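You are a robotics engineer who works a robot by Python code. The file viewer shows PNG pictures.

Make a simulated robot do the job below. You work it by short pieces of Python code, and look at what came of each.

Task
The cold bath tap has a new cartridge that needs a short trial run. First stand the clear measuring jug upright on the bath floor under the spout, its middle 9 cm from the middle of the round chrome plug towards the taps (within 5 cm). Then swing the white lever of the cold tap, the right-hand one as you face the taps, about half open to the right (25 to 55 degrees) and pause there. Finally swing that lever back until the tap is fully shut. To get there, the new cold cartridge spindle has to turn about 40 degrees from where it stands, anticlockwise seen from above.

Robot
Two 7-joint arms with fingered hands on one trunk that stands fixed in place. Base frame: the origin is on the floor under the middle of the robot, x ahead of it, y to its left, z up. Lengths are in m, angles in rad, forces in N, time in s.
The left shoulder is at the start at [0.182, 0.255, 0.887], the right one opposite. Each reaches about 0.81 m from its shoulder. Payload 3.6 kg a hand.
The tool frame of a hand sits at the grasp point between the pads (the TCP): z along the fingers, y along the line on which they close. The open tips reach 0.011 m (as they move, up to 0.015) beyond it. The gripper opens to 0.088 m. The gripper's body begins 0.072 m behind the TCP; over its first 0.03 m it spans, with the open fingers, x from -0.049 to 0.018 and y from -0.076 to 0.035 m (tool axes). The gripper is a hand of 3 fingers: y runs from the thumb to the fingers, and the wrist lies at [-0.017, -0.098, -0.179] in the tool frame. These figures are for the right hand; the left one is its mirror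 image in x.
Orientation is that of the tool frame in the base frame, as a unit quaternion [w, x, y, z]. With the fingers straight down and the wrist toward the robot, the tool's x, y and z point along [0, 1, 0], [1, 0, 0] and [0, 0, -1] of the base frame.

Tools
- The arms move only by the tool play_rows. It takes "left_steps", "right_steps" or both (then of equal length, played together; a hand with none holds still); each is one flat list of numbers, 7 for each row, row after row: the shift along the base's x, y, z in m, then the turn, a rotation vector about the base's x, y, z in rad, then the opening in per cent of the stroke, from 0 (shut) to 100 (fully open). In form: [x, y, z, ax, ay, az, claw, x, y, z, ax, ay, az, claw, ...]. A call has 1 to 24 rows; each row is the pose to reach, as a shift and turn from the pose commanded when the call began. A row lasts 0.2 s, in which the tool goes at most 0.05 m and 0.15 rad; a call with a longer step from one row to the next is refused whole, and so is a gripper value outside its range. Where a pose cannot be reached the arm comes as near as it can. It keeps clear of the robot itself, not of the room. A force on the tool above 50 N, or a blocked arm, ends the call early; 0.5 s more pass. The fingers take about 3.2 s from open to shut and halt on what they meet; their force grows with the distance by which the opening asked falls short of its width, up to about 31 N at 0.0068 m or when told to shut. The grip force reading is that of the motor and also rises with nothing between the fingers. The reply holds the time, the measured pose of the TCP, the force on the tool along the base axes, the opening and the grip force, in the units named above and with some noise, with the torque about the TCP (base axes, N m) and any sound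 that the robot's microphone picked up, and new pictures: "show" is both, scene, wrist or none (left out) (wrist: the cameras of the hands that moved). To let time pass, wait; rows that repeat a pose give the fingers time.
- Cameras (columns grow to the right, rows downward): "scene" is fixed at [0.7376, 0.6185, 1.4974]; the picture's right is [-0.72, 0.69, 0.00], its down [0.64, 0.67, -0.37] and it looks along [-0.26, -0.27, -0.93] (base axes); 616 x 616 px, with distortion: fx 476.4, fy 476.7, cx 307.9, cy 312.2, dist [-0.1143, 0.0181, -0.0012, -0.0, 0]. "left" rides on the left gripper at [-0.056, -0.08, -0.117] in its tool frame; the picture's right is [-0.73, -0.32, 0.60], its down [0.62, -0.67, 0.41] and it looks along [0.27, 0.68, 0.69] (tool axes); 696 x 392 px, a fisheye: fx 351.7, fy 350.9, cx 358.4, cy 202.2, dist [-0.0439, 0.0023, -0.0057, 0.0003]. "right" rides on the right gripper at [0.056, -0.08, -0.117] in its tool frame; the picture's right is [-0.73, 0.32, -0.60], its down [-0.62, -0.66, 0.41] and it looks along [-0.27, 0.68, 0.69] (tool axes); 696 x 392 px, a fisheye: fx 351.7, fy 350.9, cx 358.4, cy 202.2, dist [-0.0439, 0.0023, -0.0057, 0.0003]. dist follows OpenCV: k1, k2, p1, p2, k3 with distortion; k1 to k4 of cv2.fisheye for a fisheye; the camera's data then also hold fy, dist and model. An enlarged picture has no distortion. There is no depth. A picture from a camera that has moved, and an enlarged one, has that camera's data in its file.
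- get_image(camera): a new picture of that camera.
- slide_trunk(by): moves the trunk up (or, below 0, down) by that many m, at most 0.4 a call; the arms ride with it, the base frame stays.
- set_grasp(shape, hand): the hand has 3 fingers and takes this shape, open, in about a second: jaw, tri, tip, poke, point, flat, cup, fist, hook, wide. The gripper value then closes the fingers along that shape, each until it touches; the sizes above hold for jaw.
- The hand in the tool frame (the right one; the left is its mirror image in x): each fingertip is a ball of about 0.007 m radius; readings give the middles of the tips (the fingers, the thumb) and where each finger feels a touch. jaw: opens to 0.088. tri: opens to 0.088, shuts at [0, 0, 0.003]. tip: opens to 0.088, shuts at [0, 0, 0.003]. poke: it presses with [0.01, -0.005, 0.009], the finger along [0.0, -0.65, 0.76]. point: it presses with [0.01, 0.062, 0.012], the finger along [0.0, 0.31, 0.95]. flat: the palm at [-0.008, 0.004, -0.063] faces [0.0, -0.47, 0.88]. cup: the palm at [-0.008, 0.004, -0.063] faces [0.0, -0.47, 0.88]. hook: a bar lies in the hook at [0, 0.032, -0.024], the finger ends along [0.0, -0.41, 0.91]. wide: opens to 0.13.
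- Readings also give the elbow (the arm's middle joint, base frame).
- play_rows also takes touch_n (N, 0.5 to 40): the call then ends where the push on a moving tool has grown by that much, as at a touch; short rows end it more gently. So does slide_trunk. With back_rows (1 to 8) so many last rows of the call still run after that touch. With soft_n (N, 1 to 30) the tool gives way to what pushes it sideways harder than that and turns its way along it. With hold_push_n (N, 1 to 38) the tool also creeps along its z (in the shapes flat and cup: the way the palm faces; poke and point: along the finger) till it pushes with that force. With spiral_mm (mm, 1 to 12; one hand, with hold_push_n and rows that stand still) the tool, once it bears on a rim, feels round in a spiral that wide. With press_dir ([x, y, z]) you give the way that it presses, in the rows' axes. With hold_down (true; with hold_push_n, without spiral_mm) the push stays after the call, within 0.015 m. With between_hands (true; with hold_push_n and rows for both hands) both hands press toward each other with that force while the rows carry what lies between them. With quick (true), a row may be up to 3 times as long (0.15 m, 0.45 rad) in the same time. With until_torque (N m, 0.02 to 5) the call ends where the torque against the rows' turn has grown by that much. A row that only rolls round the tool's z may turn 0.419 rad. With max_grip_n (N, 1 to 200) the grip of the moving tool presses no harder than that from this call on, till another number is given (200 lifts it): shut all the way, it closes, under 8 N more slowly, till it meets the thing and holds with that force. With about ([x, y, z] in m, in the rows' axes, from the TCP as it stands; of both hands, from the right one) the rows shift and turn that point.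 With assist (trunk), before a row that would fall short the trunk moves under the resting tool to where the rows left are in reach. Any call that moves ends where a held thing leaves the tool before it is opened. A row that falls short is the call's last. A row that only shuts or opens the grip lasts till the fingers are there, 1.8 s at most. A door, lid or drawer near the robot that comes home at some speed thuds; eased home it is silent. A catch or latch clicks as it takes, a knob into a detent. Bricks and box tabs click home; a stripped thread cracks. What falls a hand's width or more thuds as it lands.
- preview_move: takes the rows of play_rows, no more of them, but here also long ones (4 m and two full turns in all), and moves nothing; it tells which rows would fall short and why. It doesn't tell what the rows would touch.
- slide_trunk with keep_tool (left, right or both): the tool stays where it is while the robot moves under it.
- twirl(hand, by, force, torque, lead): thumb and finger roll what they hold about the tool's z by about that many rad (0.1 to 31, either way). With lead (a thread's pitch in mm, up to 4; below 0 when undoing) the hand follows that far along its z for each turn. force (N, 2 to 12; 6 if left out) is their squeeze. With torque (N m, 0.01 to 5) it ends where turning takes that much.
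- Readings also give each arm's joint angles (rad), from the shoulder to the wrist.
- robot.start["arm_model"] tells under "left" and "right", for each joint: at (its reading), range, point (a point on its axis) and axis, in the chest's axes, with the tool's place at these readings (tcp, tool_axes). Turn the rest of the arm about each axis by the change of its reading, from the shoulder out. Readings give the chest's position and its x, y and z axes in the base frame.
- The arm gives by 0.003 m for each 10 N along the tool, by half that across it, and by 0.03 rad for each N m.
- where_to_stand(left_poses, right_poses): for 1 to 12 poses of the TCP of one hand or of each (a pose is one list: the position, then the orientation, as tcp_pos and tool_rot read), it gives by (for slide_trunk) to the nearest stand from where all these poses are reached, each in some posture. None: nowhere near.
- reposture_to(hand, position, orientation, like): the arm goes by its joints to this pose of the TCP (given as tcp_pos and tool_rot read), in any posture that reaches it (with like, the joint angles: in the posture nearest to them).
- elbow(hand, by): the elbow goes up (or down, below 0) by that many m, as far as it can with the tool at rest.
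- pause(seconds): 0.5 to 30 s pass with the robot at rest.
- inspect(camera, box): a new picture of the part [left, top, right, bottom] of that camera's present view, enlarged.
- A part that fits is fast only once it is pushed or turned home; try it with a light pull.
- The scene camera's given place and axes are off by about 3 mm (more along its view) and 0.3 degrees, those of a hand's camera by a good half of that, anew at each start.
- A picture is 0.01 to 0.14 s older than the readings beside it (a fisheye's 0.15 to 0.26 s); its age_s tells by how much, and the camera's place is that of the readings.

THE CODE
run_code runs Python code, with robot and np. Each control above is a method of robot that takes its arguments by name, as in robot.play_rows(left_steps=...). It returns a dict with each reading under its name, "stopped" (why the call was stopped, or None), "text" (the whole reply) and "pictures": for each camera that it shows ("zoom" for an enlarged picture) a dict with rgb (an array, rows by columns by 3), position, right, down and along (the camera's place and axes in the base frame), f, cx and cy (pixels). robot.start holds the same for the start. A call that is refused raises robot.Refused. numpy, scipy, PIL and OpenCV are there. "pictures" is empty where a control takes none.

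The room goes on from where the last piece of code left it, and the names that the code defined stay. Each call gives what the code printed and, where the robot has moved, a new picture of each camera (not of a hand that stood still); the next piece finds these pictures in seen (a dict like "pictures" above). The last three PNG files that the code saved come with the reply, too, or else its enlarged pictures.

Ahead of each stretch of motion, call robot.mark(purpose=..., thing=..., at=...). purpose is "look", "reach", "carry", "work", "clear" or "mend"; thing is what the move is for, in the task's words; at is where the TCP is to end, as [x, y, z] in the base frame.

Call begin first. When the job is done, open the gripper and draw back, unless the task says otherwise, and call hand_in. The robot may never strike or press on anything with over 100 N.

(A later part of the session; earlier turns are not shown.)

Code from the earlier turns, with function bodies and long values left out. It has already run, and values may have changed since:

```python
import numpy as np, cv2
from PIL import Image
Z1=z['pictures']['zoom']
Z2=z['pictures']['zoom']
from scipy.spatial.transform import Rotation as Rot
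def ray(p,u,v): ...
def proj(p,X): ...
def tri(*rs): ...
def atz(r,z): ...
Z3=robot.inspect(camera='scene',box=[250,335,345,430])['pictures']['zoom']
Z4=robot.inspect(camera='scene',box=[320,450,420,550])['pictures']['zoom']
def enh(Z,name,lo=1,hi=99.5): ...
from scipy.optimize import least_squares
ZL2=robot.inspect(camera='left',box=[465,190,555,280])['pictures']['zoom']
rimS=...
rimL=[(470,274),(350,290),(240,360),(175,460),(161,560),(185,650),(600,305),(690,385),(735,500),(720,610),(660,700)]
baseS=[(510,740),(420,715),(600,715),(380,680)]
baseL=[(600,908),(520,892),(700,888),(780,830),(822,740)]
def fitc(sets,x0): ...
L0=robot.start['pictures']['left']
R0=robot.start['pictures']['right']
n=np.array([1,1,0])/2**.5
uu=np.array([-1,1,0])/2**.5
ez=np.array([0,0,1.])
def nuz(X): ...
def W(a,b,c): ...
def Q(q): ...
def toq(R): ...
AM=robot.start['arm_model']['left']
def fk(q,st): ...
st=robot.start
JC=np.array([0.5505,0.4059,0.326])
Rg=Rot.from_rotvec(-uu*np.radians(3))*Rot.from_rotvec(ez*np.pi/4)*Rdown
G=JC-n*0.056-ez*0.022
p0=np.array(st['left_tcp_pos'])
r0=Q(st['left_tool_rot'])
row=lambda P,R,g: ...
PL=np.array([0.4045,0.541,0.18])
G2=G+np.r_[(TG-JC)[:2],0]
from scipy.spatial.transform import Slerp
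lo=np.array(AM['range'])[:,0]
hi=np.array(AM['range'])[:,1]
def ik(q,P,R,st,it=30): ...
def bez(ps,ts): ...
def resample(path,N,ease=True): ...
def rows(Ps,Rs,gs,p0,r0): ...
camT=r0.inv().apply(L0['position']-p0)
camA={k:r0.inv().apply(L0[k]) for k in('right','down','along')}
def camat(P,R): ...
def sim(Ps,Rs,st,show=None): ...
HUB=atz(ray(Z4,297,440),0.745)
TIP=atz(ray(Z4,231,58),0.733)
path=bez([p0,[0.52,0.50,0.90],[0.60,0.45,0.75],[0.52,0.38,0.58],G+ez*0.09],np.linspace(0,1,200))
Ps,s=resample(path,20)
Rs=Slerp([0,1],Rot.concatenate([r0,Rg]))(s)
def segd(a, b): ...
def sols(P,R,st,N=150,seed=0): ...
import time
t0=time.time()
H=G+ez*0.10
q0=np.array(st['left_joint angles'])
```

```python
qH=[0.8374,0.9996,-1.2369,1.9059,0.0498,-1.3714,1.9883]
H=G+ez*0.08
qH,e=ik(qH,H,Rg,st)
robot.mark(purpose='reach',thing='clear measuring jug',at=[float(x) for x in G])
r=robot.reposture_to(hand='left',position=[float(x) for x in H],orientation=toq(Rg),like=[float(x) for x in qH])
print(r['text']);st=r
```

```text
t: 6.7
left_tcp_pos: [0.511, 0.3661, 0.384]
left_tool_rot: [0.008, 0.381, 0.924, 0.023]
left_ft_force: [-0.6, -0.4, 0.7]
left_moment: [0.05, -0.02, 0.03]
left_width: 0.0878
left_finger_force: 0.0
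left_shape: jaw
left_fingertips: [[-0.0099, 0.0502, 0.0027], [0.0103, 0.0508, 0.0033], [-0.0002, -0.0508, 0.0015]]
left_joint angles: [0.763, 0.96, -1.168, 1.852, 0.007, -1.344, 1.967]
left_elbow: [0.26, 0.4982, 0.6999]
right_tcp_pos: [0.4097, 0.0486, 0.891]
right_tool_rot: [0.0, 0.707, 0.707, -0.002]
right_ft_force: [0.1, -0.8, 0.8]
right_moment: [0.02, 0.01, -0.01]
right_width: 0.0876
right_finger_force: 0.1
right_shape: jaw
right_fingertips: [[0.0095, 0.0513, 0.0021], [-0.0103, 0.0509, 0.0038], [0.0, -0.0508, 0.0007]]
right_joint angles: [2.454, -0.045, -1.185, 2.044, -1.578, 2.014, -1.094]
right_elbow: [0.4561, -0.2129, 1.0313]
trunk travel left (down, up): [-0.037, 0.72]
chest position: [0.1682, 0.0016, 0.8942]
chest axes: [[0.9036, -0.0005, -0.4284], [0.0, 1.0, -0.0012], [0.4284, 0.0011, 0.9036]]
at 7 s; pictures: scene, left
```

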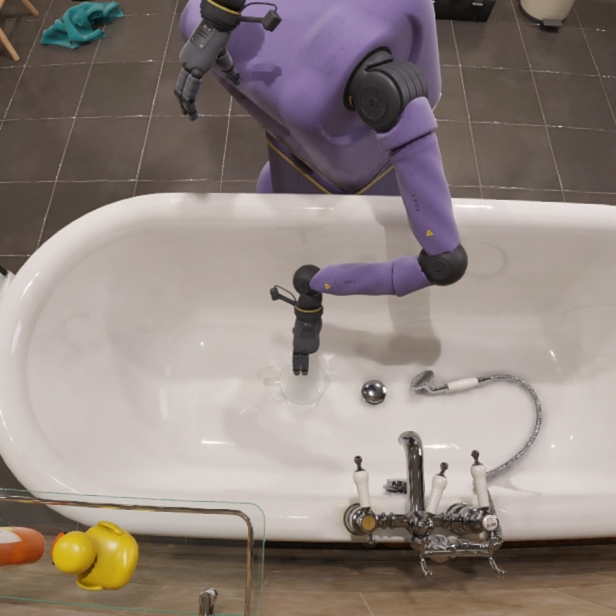

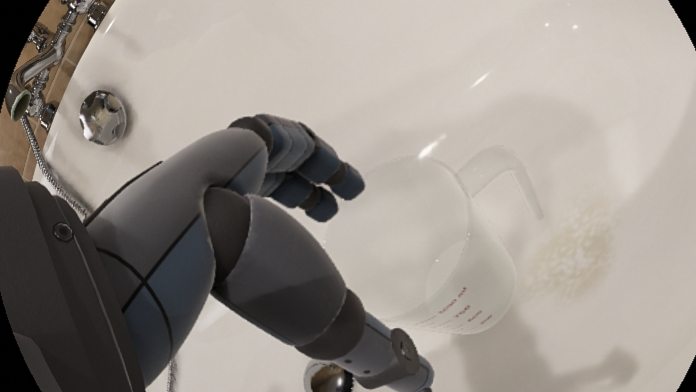

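```python
L1=seen['left']
ZJ=robot.inspect(camera='left',box=[320,120,560,360])['pictures']['zoom']
o=enh(ZJ,'tmp.png');o=cv2.cvtColor(o,cv2.COLOR_GRAY2RGB)
th=np.linspace(0,2*np.pi,48,endpoint=False)
circ=lambda c,r:np.array(c)+r*np.stack([np.cos(th),np.sin(th),0*th],1)
for u_,v_ in np.r_[proj(ZJ,circ(JC,.0587)),proj(ZJ,circ([JC[0],JC[1],.18],.0504))]: cv2.circle(o,(int(u_),int(v_)),2,(255,0,0),-1)
Image.fromarray(o).save('tmp.png')
ZS=robot.inspect(camera='left',box=[0,0,130,130])['pictures']['zoom']
Image.fromarray(ZS['rgb']).save('zs.png')
X,e=tri(ray(L1,20,106),ray(Z1,252,88));print(nuz(X),e)
```

```text
[0.8533 0.0937 0.6243] [0.0025, 0.0025]
at 7 s; pictures: tmp.png, zs.png
```

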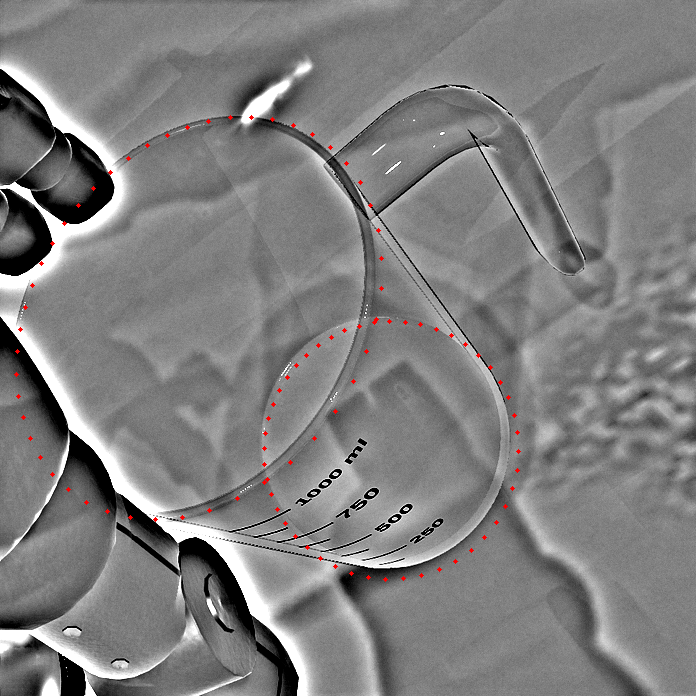

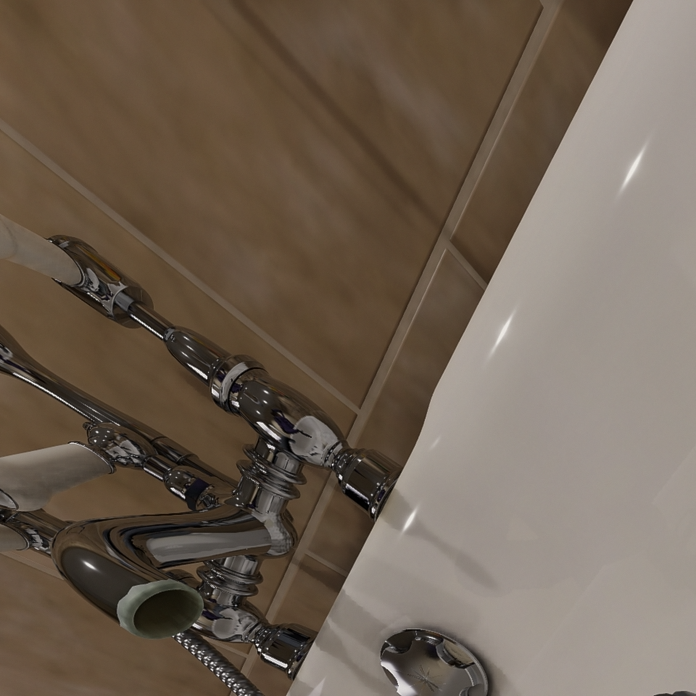

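```python
Pc=H.copy();Rc=Rg
def go(Ps,Rs,gs,**kw):
    global Pc,Rc,st
    if isinstance(Rs,Rot) and Rs.single: Rs=[Rs]*len(Ps)
    if np.isscalar(gs): gs=[gs]*len(Ps)
    r=robot.play_rows(left_steps=rows(Ps,Rs,gs,Pc,Rc),**kw)
    st=r
    if r['stopped']: Pc=np.array(r['left_tcp_pos']);Rc=Q(r['left_tool_rot'])
    else: Pc=np.array(Ps[-1]);Rc=Rs[len(Ps)-1]
    print('\n'.join(l for l in r['text'].split('\n') if not l.startswith(('right_','chest a','trunk t'))))
    print('nuz',nuz(r['left_tcp_pos']),'elbow',nuz(r['left_elbow']))
    return r
G=G+0.0015*n-0.002*ez
Ps,s=resample(np.array([H,G]),8)
Ps=list(Ps)+[G,G,G];gs=list(np.linspace(94,50,8))+[0,0,0]
r=go(Ps,Rg,gs)
```

```text
t: 10.7
left_tcp_pos: [0.5097, 0.366, 0.3022]
left_tool_rot: [0.008, 0.381, 0.924, 0.023]
left_ft_force: [0.7, -0.7, 0.5]
left_mean force: [0.2, 0.47, 0.18]
left_moment: [0.09, -0.05, 0.03]
left_width: 0.0
left_finger_force: 31.2
left_shape: jaw
left_fingertips: [[-0.01, 0.0061, 0.0029], [0.0096, 0.006, 0.003], [-0.0006, -0.0077, 0.0018]]
left_touch: [[-0.0099, 0.0007, 0.0033], [0.011, 0.0009, 0.0033], [0.0004, -0.003, 0.0024]]
left_joint angles: [0.73, 0.796, -1.208, 1.517, -0.103, -1.155, 2.033]
left_elbow: [0.2592, 0.4568, 0.6631]
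left joints allow a turn about the tool's z of: [6.283, -2.443]
chest position: [0.1682, 0.0015, 0.8944]
nuz [ 0.6192 -0.1016  0.3022] elbow [0.5063 0.1397 0.6631]
at 11 s; pictures: scene, left
```

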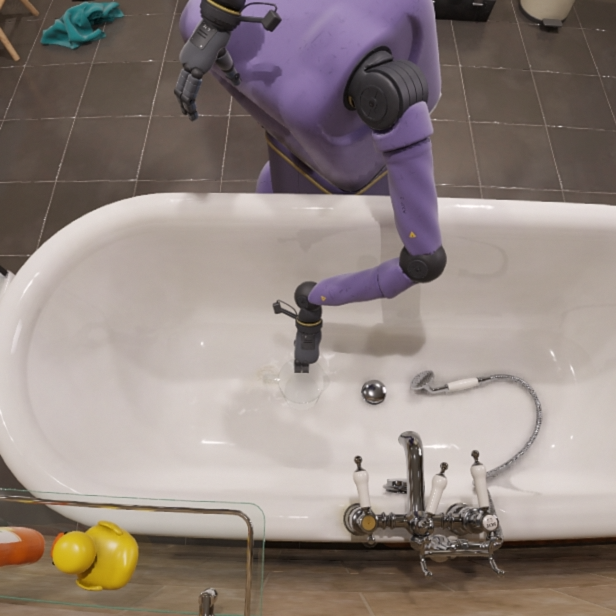

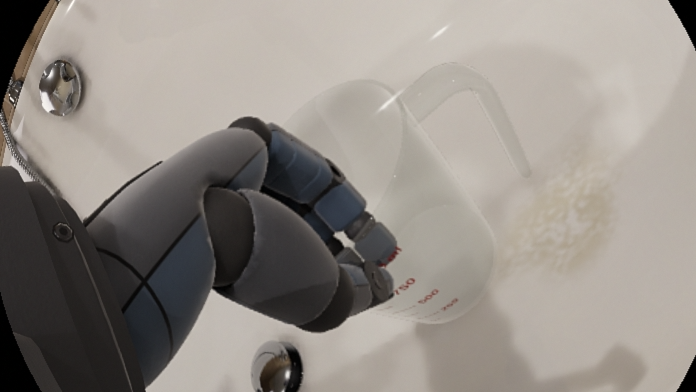

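```python
ZA=robot.inspect(camera='left',box=[260,50,550,340])['pictures']['zoom']
pe=[nuz(atz(ray(Z2,*p),0.18)) for p in((444,313),(541,313),(492,360),(492,264))];print(pe)
PLn=np.array([(pe[2][0]+pe[3][0])/2,(pe[0][1]+pe[1][1])/2]);print('plug',PLn,nuz(PL))
TG=W(0.6686+0.093,0.0965,0)
JCn=G+n*0.055
G2=G+np.r_[(TG-JCn)[:2],0]
path=bez([G,G+ez*0.06,(G+G2)/2+ez*0.06,G2+ez*0.06,G2+ez*0.025],np.linspace(0,1,200))
Ps,s=resample(path,16)
print(robot.preview_move(left_steps=rows(Ps,[Rg]*16,[0]*16,Pc,Rc))['text'])
sim(Ps[::3],[Rg]*6,st)
robot.mark(purpose='carry',thing='clear measuring jug',at=[float(x) for x in G2])
r=go(Ps,Rg,0)
ZB=robot.inspect(camera='left',box=[260,50,550,340])['pictures']['zoom']
a=enh(ZA,'tmp.png');b=enh(ZB,'tmp.png');Image.fromarray(np.dstack([a,b,b])).save('tmp.png')
```

```text
[array([0.6706, 0.0594, 0.18  ]), array([0.6691, 0.1309, 0.18  ]), array([0.7045, 0.0937, 0.18  ]), array([0.633 , 0.0959, 0.18  ])]
plug [0.6687 0.0951] [0.6686 0.0965 0.18  ]
every row is in reach
left fingertips at the last pose, as now bent (base frame): [[0.443, 0.565, 0.324], [0.429, 0.579, 0.324], [0.427, 0.562, 0.325]]
0 [ 0.622 -0.101  0.311] [ 0.73  0.81 -1.2   1.54 -0.09 -1.16  2.02] elb [0.511 0.141 0.666] 0.0 
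1 [ 0.633 -0.076  0.341] [ 0.72  0.94 -1.19  1.67 -0.05 -1.18  2.02] elb [0.523 0.17  0.692] 0.0 
2 [ 0.654 -0.027  0.354] [ 0.67  1.08 -1.17  1.72 -0.04 -1.08  2.06] elb [0.53  0.201 0.724] 0.0 
3 [0.677 0.027 0.356] [ 0.61  1.2  -1.17  1.69 -0.06 -0.93  2.13] elb [0.533 0.224 0.752] 0.0 
4 [0.697 0.074 0.348] [ 0.56  1.25 -1.17  1.59 -0.12 -0.79  2.21] elb [0.531 0.235 0.766] 0.0 
5 [0.707 0.096 0.327] [ 0.54  1.21 -1.17  1.45 -0.18 -0.69  2.27] elb [0.527 0.233 0.754] 0.0 
t: 14.4
left_tcp_pos: [0.4307, 0.5686, 0.3288]
left_tool_rot: [0.009, 0.382, 0.924, 0.025]
left_ft_force: [-0.3, -1.1, 3.9]
left_moment: [-0.04, 0.04, 0.02]
left_width: 0.0
left_finger_force: 30.7
left_shape: jaw
left_fingertips: [[-0.0106, 0.0062, 0.0041], [0.0106, 0.0056, 0.0044], [0.0, -0.0064, 0.0008]]
left_touch: [[-0.0098, 0.0021, 0.0034], [0.0113, 0.0023, 0.0035], [-0.0011, -0.0016, 0.0021]]
left_joint angles: [0.506, 1.223, -1.133, 1.48, -0.18, -0.698, 2.258]
left_elbow: [0.2037, 0.5399, 0.759]
left joints allow a turn about the tool's z of: [0.524, -2.618]
chest position: [0.1679, 0.0017, 0.8941]
nuz [0.7066 0.0975 0.3288] elbow [0.5258 0.2377 0.759 ]
at 14 s; pictures: scene, left, tmp.png
```

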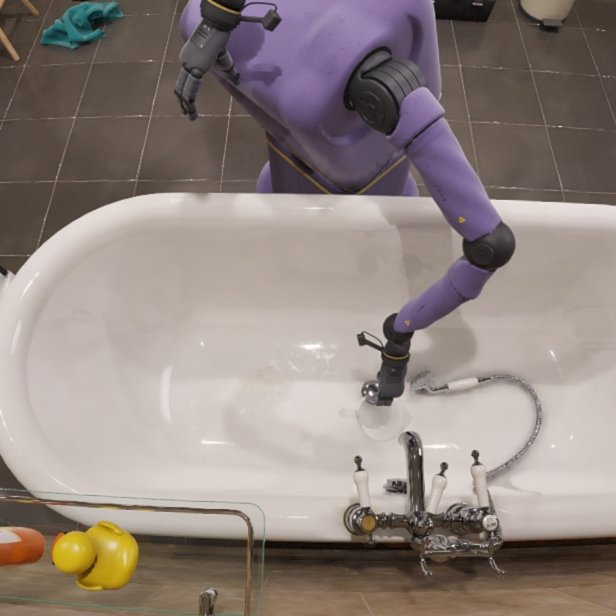

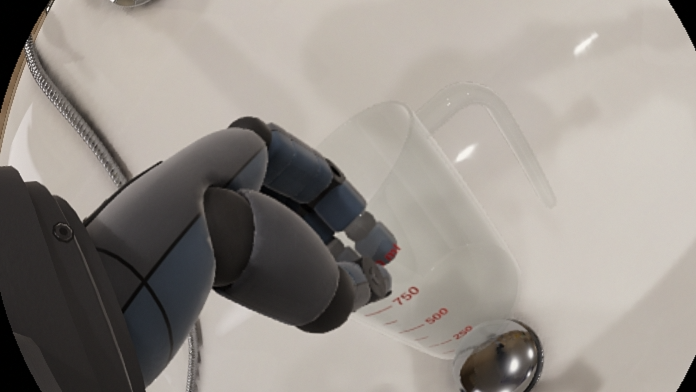

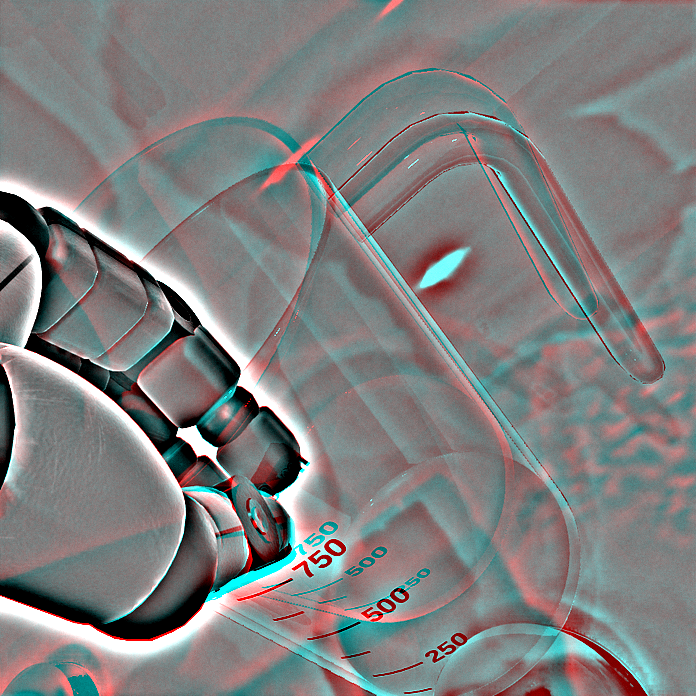

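```python
ZB=robot.inspect(camera='left',box=[280,70,600,390])['pictures']['zoom']
ZC=robot.inspect(camera='scene',box=[335,360,425,450])['pictures']['zoom']
enh(ZA,'a.png');enh(ZB,'b.png');enh(ZC,'c.png');
```

```text
at 14 s; pictures: a.png, b.png, c.png
```

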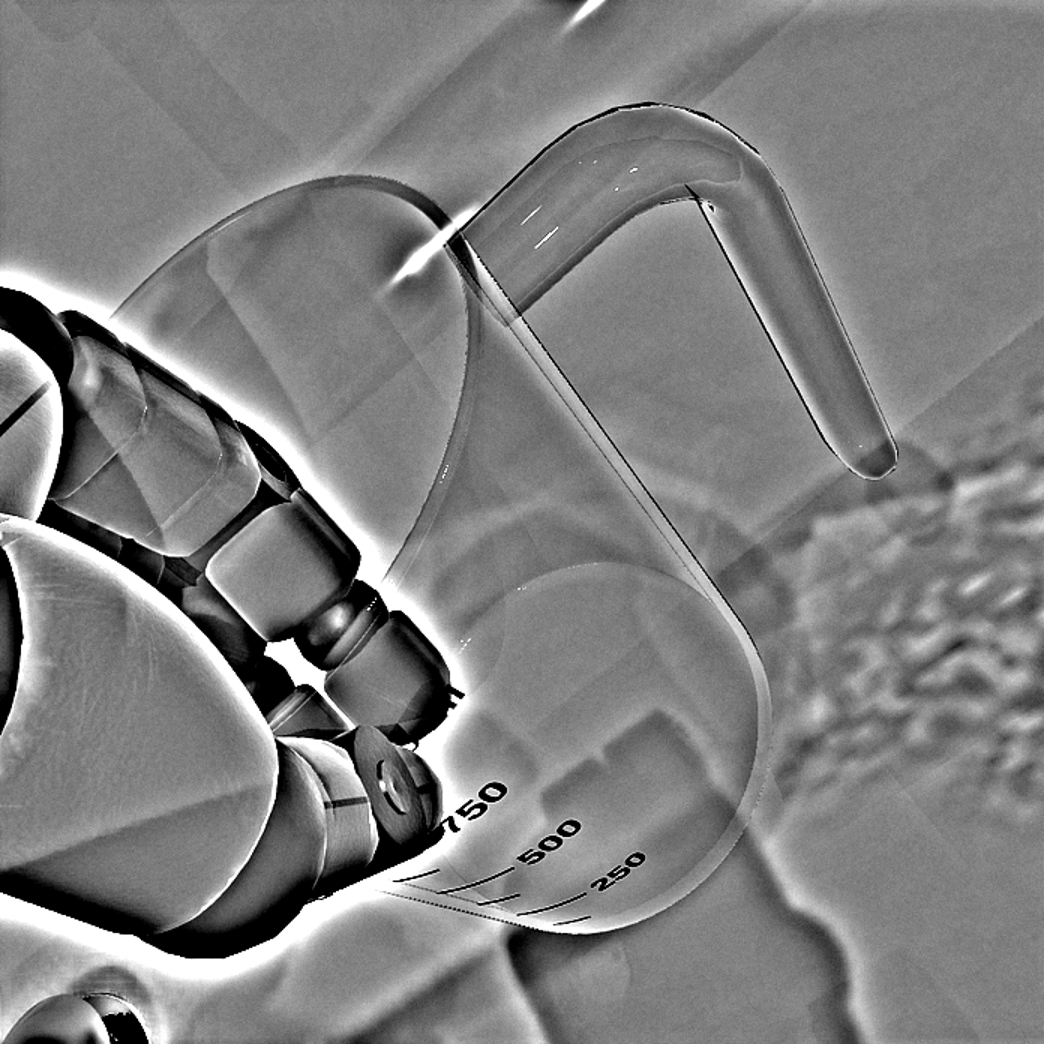

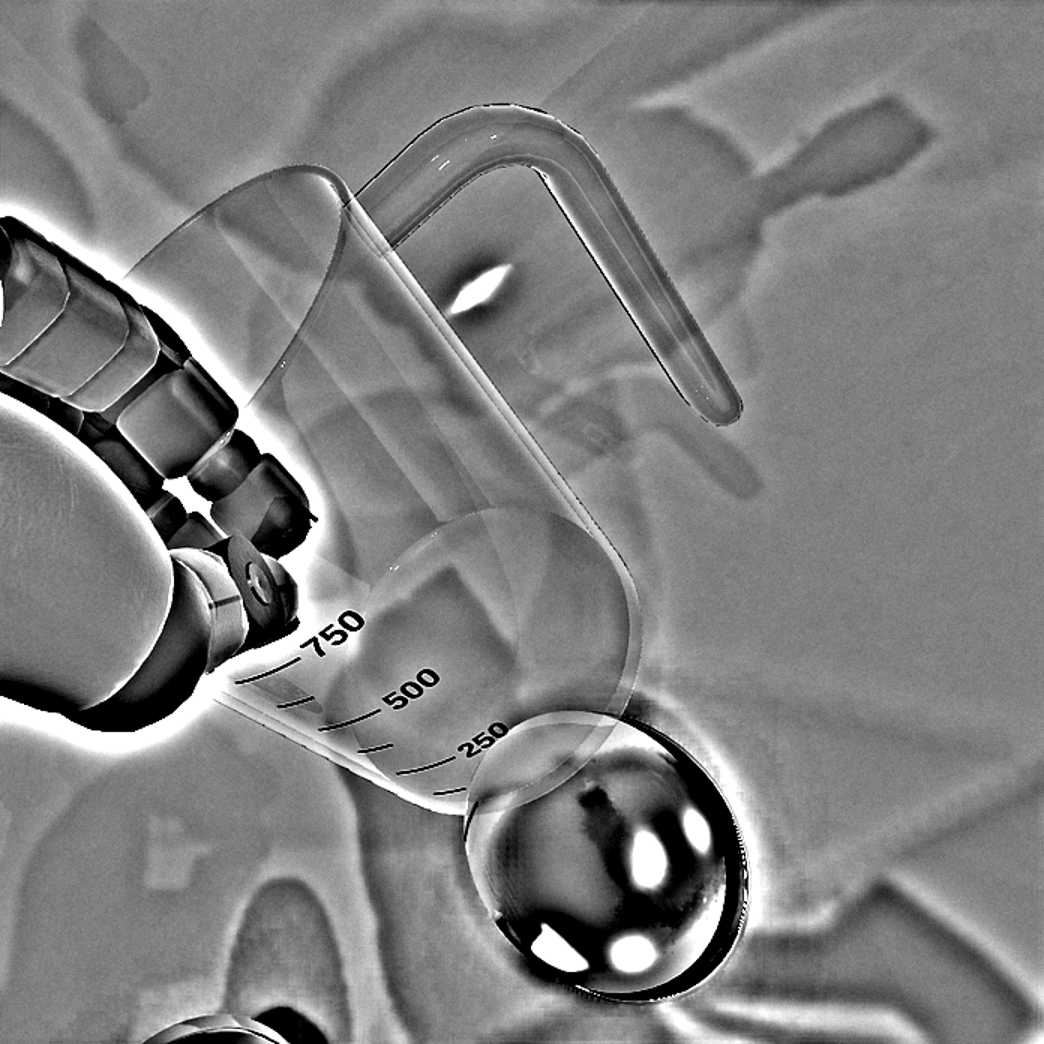

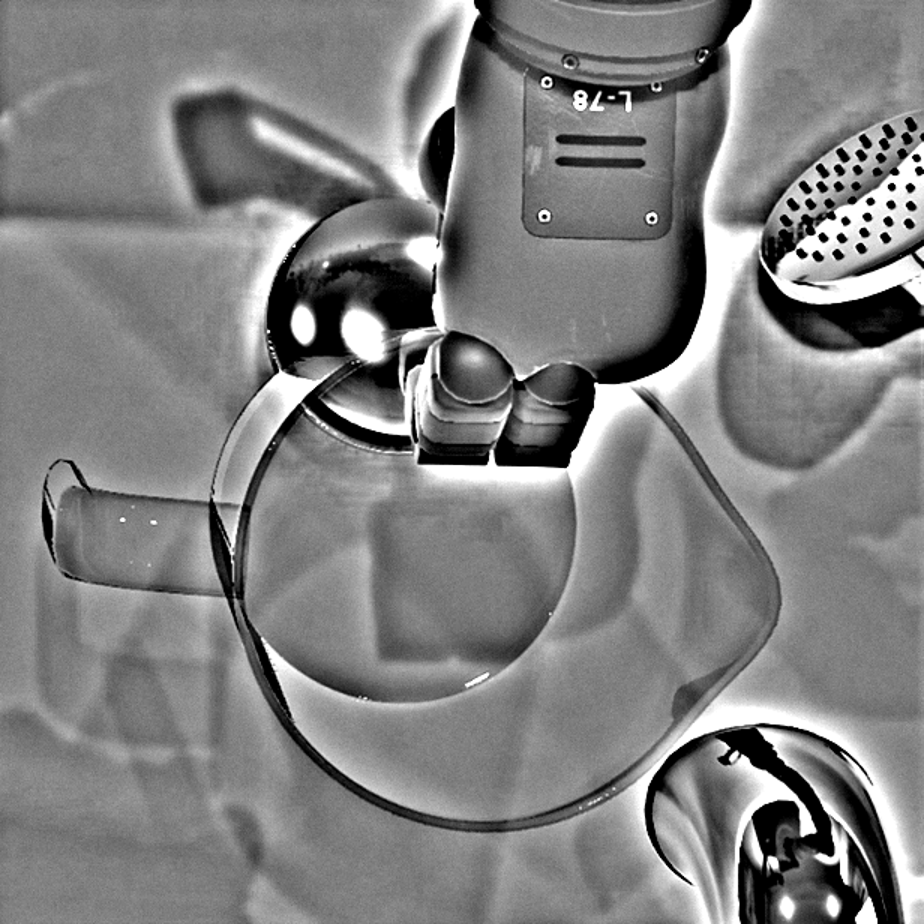

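```python
rimA=[(120,312),(200,238),(280,192),(345,180),(410,195),(455,245),(474,330),(460,420),(425,520)]
baseA=[(772,720),(760,790),(720,870),(650,922),(580,935)]
rimB=[(130,272),(200,213),(260,177),(300,168),(335,190),(340,240),(315,300),(280,368)]
baseB=[(642,630),(635,685),(605,745),(560,790),(500,812),(450,812)]
rimC=[(300,408),(255,480),(238,570),(255,665),(320,765),(400,813),(490,827),(580,805),(640,770)]
baseC=[(270,380),(230,435),(212,500)]
rimJ=[(160,135),(250,117),(320,148),(362,205),(371,280),(350,370),(290,455),(210,503)]
baseJ=[(510,440),(500,490),(460,545),(400,569)]
def cres(Z,pts,c,a,rad,sc=1.5):
    o=[]
    for u_,v_ in pts:
        p,d=ray(Z,u_/sc,v_/sc);X=p+d*((c-p)@a)/(d@a);o.append(np.linalg.norm(X-c)-rad)
    return o
def f0(x):
    c=np.array([x[0],x[1],x[2]]);b=np.array([x[0],x[1],x[3]])
    return cres(Z3,rimS,c,ez,x[4])+cres(ZL2,rimL,c,ez,x[4])+cres(ZJ,rimJ,c,ez,x[4],1)+cres(Z3,baseS,b,ez,x[5])+cres(ZL2,baseL,b,ez,x[5])+cres(ZJ,baseJ,b,ez,x[5],1)
m=least_squares(f0,[.55,.406,.326,.18,.058,.05]);print(m.x,np.abs(m.fun).max(),nuz(m.x[:3]))
hj=m.x[2]-m.x[3];rr,rb=m.x[4:6];zb=m.x[3]
def pose(rims,bases,x0):
    def f(x):
        a=W(x[3],x[4],1);a/=np.linalg.norm(a);b=W(*x[:3]);o=[]
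        for Z,p in rims:o+=cres(Z,p,b+a*hj,a,rr)
        for Z,p in bases:o+=cres(Z,p,b,a,rb)
        return o
    r=least_squares(f,x0);print('base',r.x[:3],'tilt',np.degrees(np.arctan(r.x[3:])),np.abs(r.fun).max());return r.x
xa=pose([(ZA,rimA)],[(ZA,baseA)],[.676,-.1,.18,0,0])
xb=pose([(ZB,rimB)],[(ZB,baseB)],[.73,.09,.19,.2,0])
xb2=pose([(ZB,rimB),(ZC,rimC)],[(ZB,baseB),(ZC,baseC)],[.73,.09,.19,.2,0])
```

```text
[0.5505 0.4062 0.3271 0.2    0.0584 0.0532] 0.0020562024717383567 [ 0.6765 -0.1021  0.3271]
base [ 0.6727 -0.1064  0.1976] tilt [-0.0207  1.729 ] 0.001349763291840507
base [0.7285 0.0911 0.216 ] tilt [15.1536  2.6202] 0.002297281390976895
base [0.7284 0.0931 0.2166] tilt [16.5455  0.2952] 0.0030953293831731676
at 14 s; pictures: none, as the robot has not moved
```

```python
Rg2=Rot.from_rotvec(-uu*np.radians(15.5))*Rg
path=bez([Pc,Pc+ez*0.018,G2+ez*0.018],np.linspace(0,1,8))[1:]
s=np.linspace(0,1,8)[1:];s=0.5*s+0.5*(3*s**2-2*s**3)
Rs=Slerp([0,1],Rot.concatenate([Rc,Rg2]))(s)
sim(path[::3],Rs[::3],st)
robot.mark(purpose='carry',thing='clear measuring jug',at=[float(x) for x in G2])
r=go(path,Rs,0)
ZB=robot.inspect(camera='left',box=[280,70,600,390])['pictures']['zoom']
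ZC=robot.inspect(camera='scene',box=[335,365,425,455])['pictures']['zoom']
enh(ZB,'b.png');enh(ZC,'c.png');
```

```text
0 [0.707 0.096 0.331] [ 0.5   1.21 -1.13  1.48 -0.21 -0.72  2.28] elb [0.524 0.237 0.754] 0.0 
1 [0.707 0.096 0.334] [ 0.44  1.17 -1.1   1.48 -0.4  -0.85  2.4 ] elb [0.515 0.238 0.742] 0.0 
2 [0.707 0.096 0.32 ] [ 0.42  1.08 -1.09  1.39 -0.57 -0.93  2.5 ] elb [0.502 0.231 0.717] 0.0 
t: 16.4
left_tcp_pos: [0.4315, 0.5681, 0.3202]
left_tool_rot: [0.061, 0.378, 0.912, 0.148]
left_ft_force: [-0.1, 0.2, -0.8]
left_moment: [-0.03, 0.08, 0.03]
left_width: 0.0
left_finger_force: 30.6
left_shape: jaw
left_fingertips: [[-0.0106, 0.0062, 0.0041], [0.0106, 0.0056, 0.0044], [0.0, -0.0064, 0.0008]]
left_touch: [[-0.0099, 0.0023, 0.0025], [0.0106, 0.0016, 0.003], [-0.0003, -0.0017, 0.0024]]
left_joint angles: [0.452, 1.105, -1.159, 1.41, -0.553, -0.955, 2.524]
left_elbow: [0.1965, 0.5182, 0.7229]
left joints allow a turn about the tool's z of: [1.222, -4.189]
chest position: [0.1682, 0.002, 0.8939]
nuz [0.7068 0.0966 0.3202] elbow [0.5054 0.2275 0.7229]
at 16 s; pictures: scene, left, b.png, c.png
```

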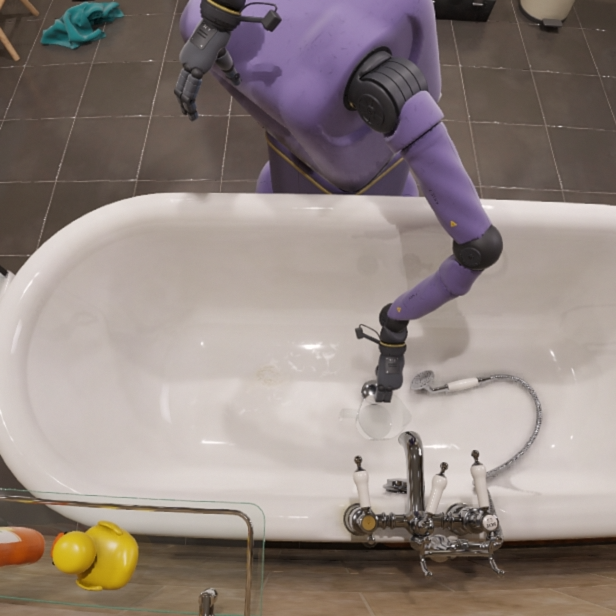

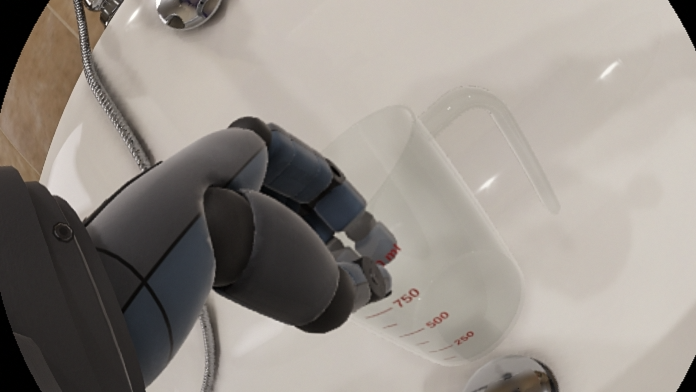

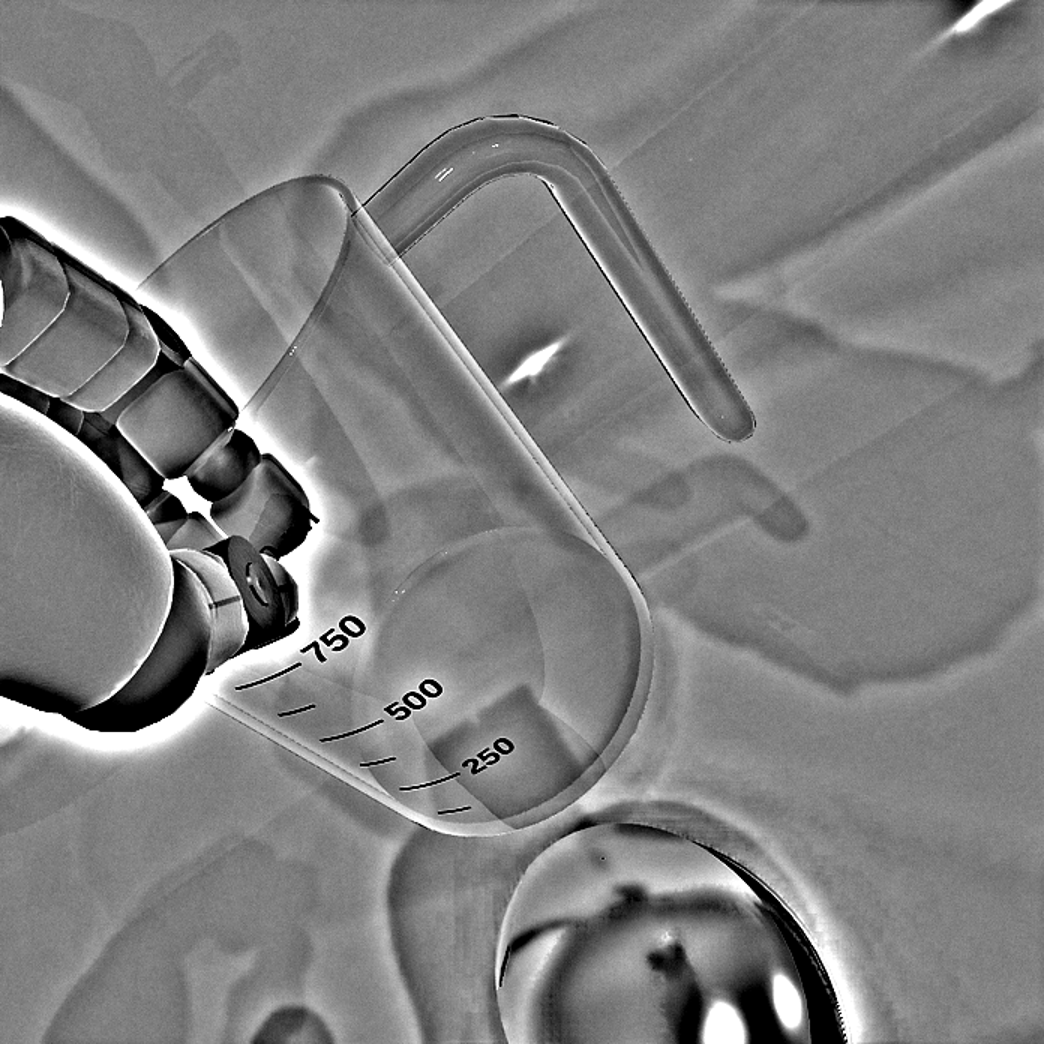

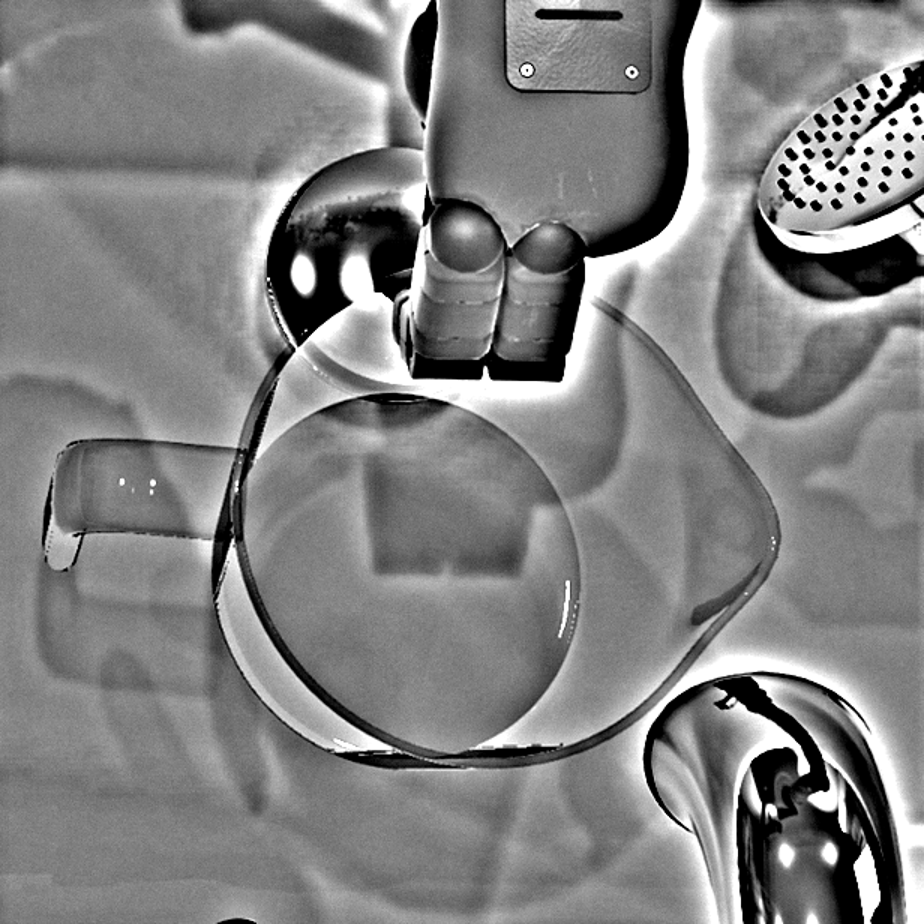

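```python
rimB=[(145,282),(210,226),(280,186),(320,178),(347,205),(343,255),(318,310),(292,352)]
baseB=[(653,640),(645,705),(615,762),(570,808),(510,833),(460,835)]
rimC=[(290,352),(255,415),(237,510),(250,595),(310,690),(390,743),(490,764),(580,748),(650,703)]
baseC=[(215,590),(235,660),(280,718),(330,750)]
xb=pose([(ZB,rimB)],[(ZB,baseB)],[.73,.09,.19,.1,0])
xb2=pose([(ZB,rimB),(ZC,rimC)],[(ZB,baseB),(ZC,baseC)],[.73,.09,.19,.1,0])
```

```text
base [0.7515 0.0917 0.2141] tilt [2.6074 1.7219] 0.0018966240247089566
base [0.753  0.0918 0.2139] tilt [3.6906 0.4531] 0.0032766902215356428
at 16 s; pictures: none, as the robot has not moved
```

```python
Rg3=Rot.from_rotvec(-uu*np.radians(3))*Rg2
G2=G2+0.001*n
Ps=[G2+ez*h for h in(0.014,0.010,0.006,0.003,0.001,-0.001,-0.003,-0.005)]
Rs=Slerp([0,1],Rot.concatenate([Rc,Rg3]))([.35,.7,1,1,1,1,1,1])
r=go(Ps,Rs,0,touch_n=2.5)
```

```text
t: 18.5
left_tcp_pos: [0.4323, 0.5688, 0.2997]
left_tool_rot: [0.07, 0.376, 0.907, 0.173]
left_ft_force: [-1.2, -1.4, 1.2]
left_moment: [0.01, 0.04, 0.01]
left_width: 0.0
left_finger_force: 30.5
left_shape: jaw
left_fingertips: [[-0.0101, 0.0055, 0.0037], [0.0106, 0.0056, 0.0044], [0.0005, -0.0072, 0.0016]]
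left_touch: [[-0.0105, 0.0014, 0.0036], [0.0114, 0.0012, 0.0024], [0.0003, -0.003, 0.0032]]
left_joint angles: [0.449, 1.009, -1.154, 1.278, -0.649, -0.965, 2.58]
left_elbow: [0.1972, 0.5064, 0.6978]
left joints allow a turn about the tool's z of: [2.094, -4.363]
chest position: [0.1681, 0.0017, 0.894]
stopped in row 8 (left hand): the force on the tool changed by as much as was asked; the commanded pose now lies on the row's line, as far along as the tool got
nuz [0.7079 0.0965 0.2997] elbow [0.4975 0.2186 0.6978]
at 19 s; pictures: scene, left
```

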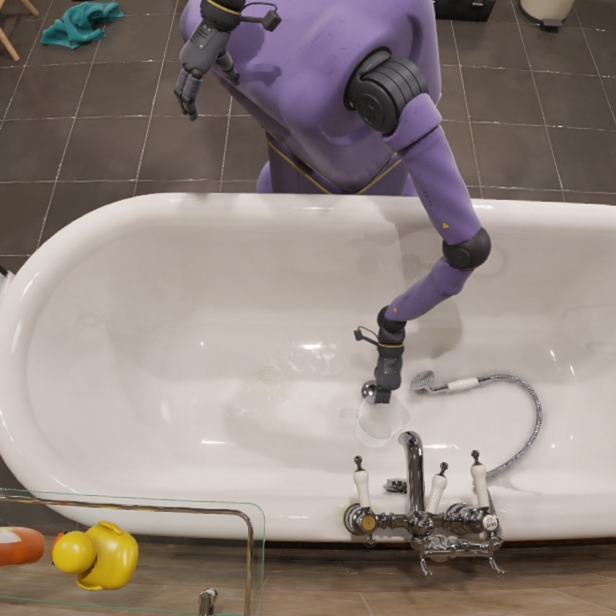

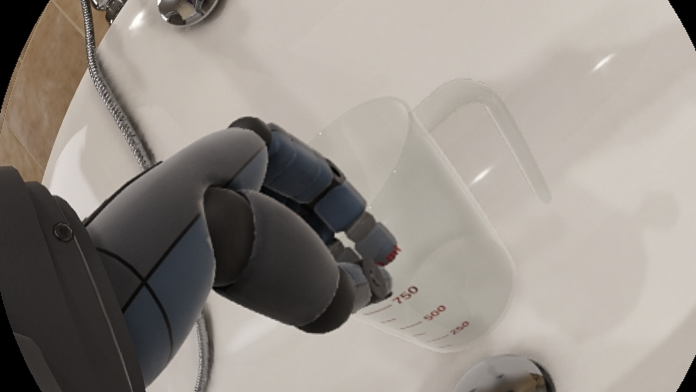

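```python
ZB=robot.inspect(camera='left',box=[280,70,600,390])['pictures']['zoom']
ZC=robot.inspect(camera='scene',box=[335,365,425,455])['pictures']['zoom']
ZD=robot.inspect(camera='right',box=[0,100,130,230])['pictures']['zoom']
enh(ZB,'b.png');enh(ZC,'c.png');enh(ZD,'d.png');
```

```text
at 19 s; pictures: b.png, c.png, d.png
```

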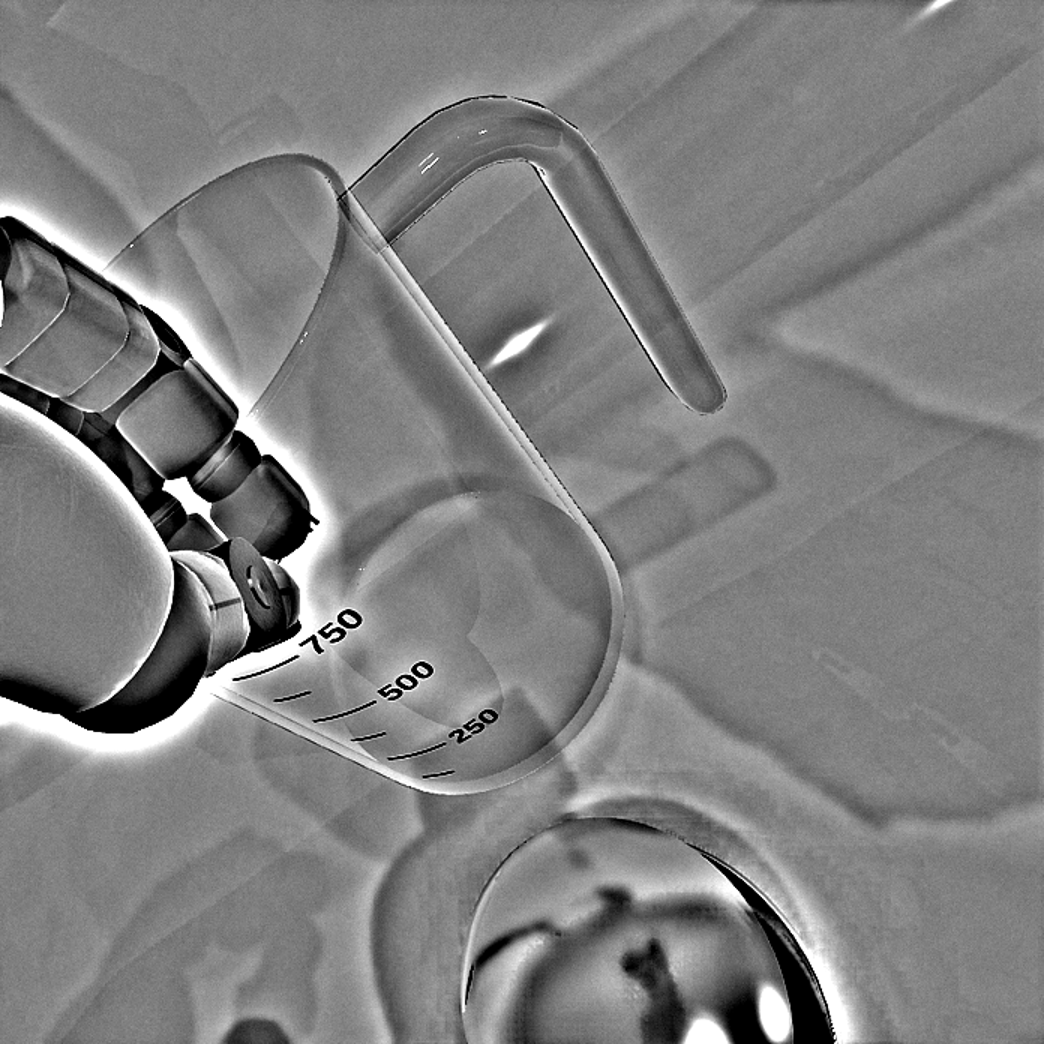

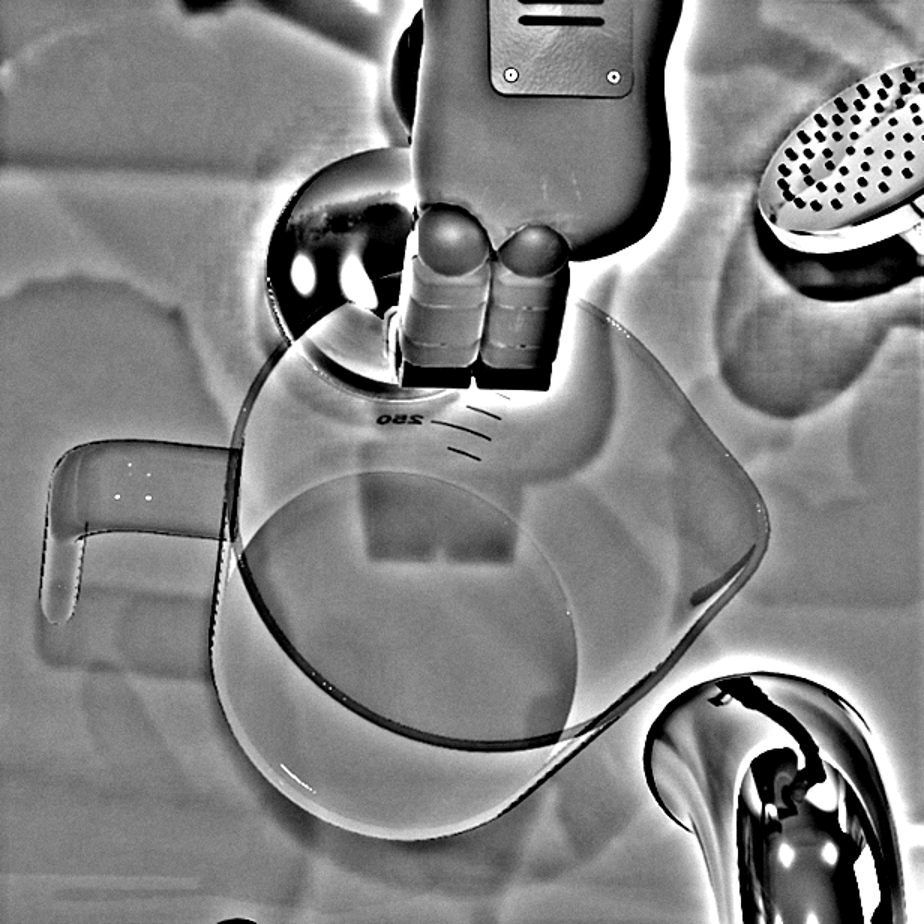

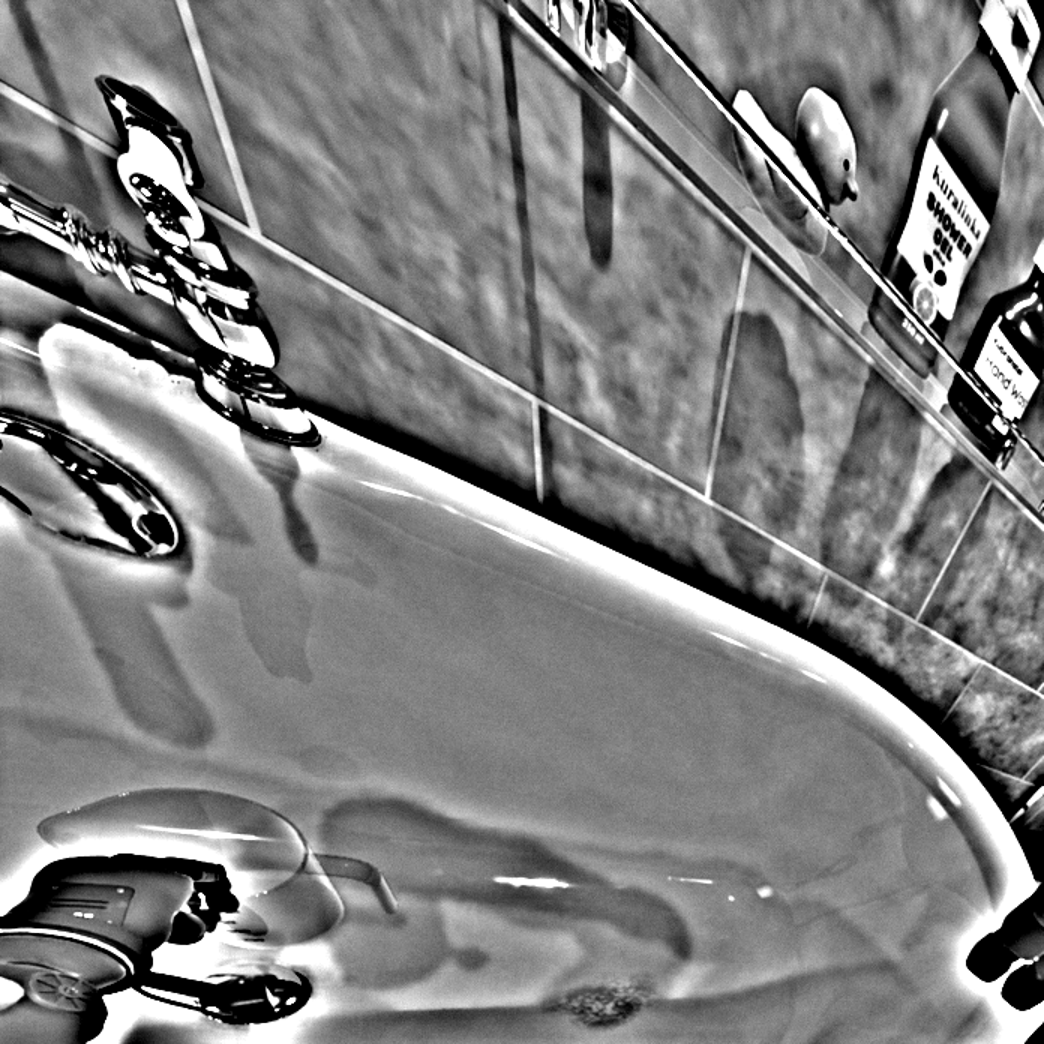

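```python
rimB=[(131,246),(190,197),(250,164),(295,156),(330,178),(339,230),(322,295),(303,338)]
baseB=[(625,610),(615,675),(585,728),(540,768),(480,792),(435,795)]
rimC=[(285,345),(248,405),(233,490),(245,580),(310,672),(390,725),(490,746),(570,735),(640,690)]
baseC=[(210,650),(228,725),(280,797),(340,831),(410,841),(480,825)]
xb=pose([(ZB,rimB)],[(ZB,baseB)],[.73,.09,.19,.1,0])
xb2=pose([(ZB,rimB),(ZC,rimC)],[(ZB,baseB),(ZC,baseC)],[.73,.09,.19,.1,0])
print(proj(R0,[HUB,TIP]))
c=proj(R0,[(HUB+TIP)/2])[0]
ZE=robot.inspect(camera='right',box=[max(0,int(c[0]-22)),max(0,int(c[1]-22)),int(c[0]+22),int(c[1]+22)])['pictures']['zoom'] if c[1]>-10 else None
print('hub',[(nuz(X),e) for X,e in [tri(ray(Z4,298,441),ray(ZD,150/1.5,122/1.5))]])
print('tip',[(nuz(X),e) for X,e in [tri(ray(Z4,231,58),ray(ZD,165/1.5,218/1.5))]])
print('collar',[(nuz(X),e) for X,e in [tri(ray(Z4,278,342),ray(ZS,68,262))]])
```

```text
base [0.7694 0.0908 0.2013] tilt [-6.3454  2.046 ] 0.0013166893551376235
base [0.7707 0.0908 0.201 ] tilt [-5.766  1.155] 0.002128963894471571
[[ 88.3392 -82.0619]
 [ 76.7228 -58.769 ]]
hub [(array([0.9913, 0.0085, 0.7363]), [0.0009, 0.0009])]
tip [(array([ 0.8983, -0.0066,  0.7362]), [0.001, 0.001])]
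collar [(array([0.9689, 0.0025, 0.7314]), [0.0013, 0.0013])]
at 19 s; pictures: none, as the robot has not moved
```

```python
P0=Pc.copy()
Ps=[P0+W(a,0,b) for a,b in((-.002,.002),(-.005,.003),(-.0075,.002),(-.008,.001),(-.008,0.0003))]
robot.mark(purpose='carry',thing='clear measuring jug',at=[float(x) for x in Ps[-1]])
r=go(Ps,Rc,0)
ZB=robot.inspect(camera='left',box=[280,70,600,390])['pictures']['zoom']
ZC=robot.inspect(camera='scene',box=[335,365,425,455])['pictures']['zoom']
enh(ZB,'b.png');enh(ZC,'c.png');
```

```text
t: 19.7
left_tcp_pos: [0.4264, 0.5635, 0.3009]
left_tool_rot: [0.07, 0.376, 0.907, 0.173]
left_ft_force: [-1.2, 0.3, -1.5]
left_moment: [-0.03, 0.02, -0.02]
left_width: 0.0
left_finger_force: 31.1
left_shape: jaw
left_fingertips: [[-0.0101, 0.0055, 0.0037], [0.0106, 0.0056, 0.0044], [0.0005, -0.0072, 0.0016]]
left_touch: [[-0.0095, 0.0019, 0.0034], [0.0109, 0.0024, 0.003], [0.0001, -0.0032, 0.0032]]
left_joint angles: [0.435, 1.012, -1.154, 1.3, -0.651, -0.986, 2.58]
left_elbow: [0.1946, 0.5052, 0.7002]
left joints allow a turn about the tool's z of: [2.269, -4.363]
chest position: [0.1682, 0.0019, 0.894]
nuz [0.7    0.0969 0.3009] elbow [0.4948 0.2196 0.7002]
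at 20 s; pictures: scene, left, b.png, c.png
```

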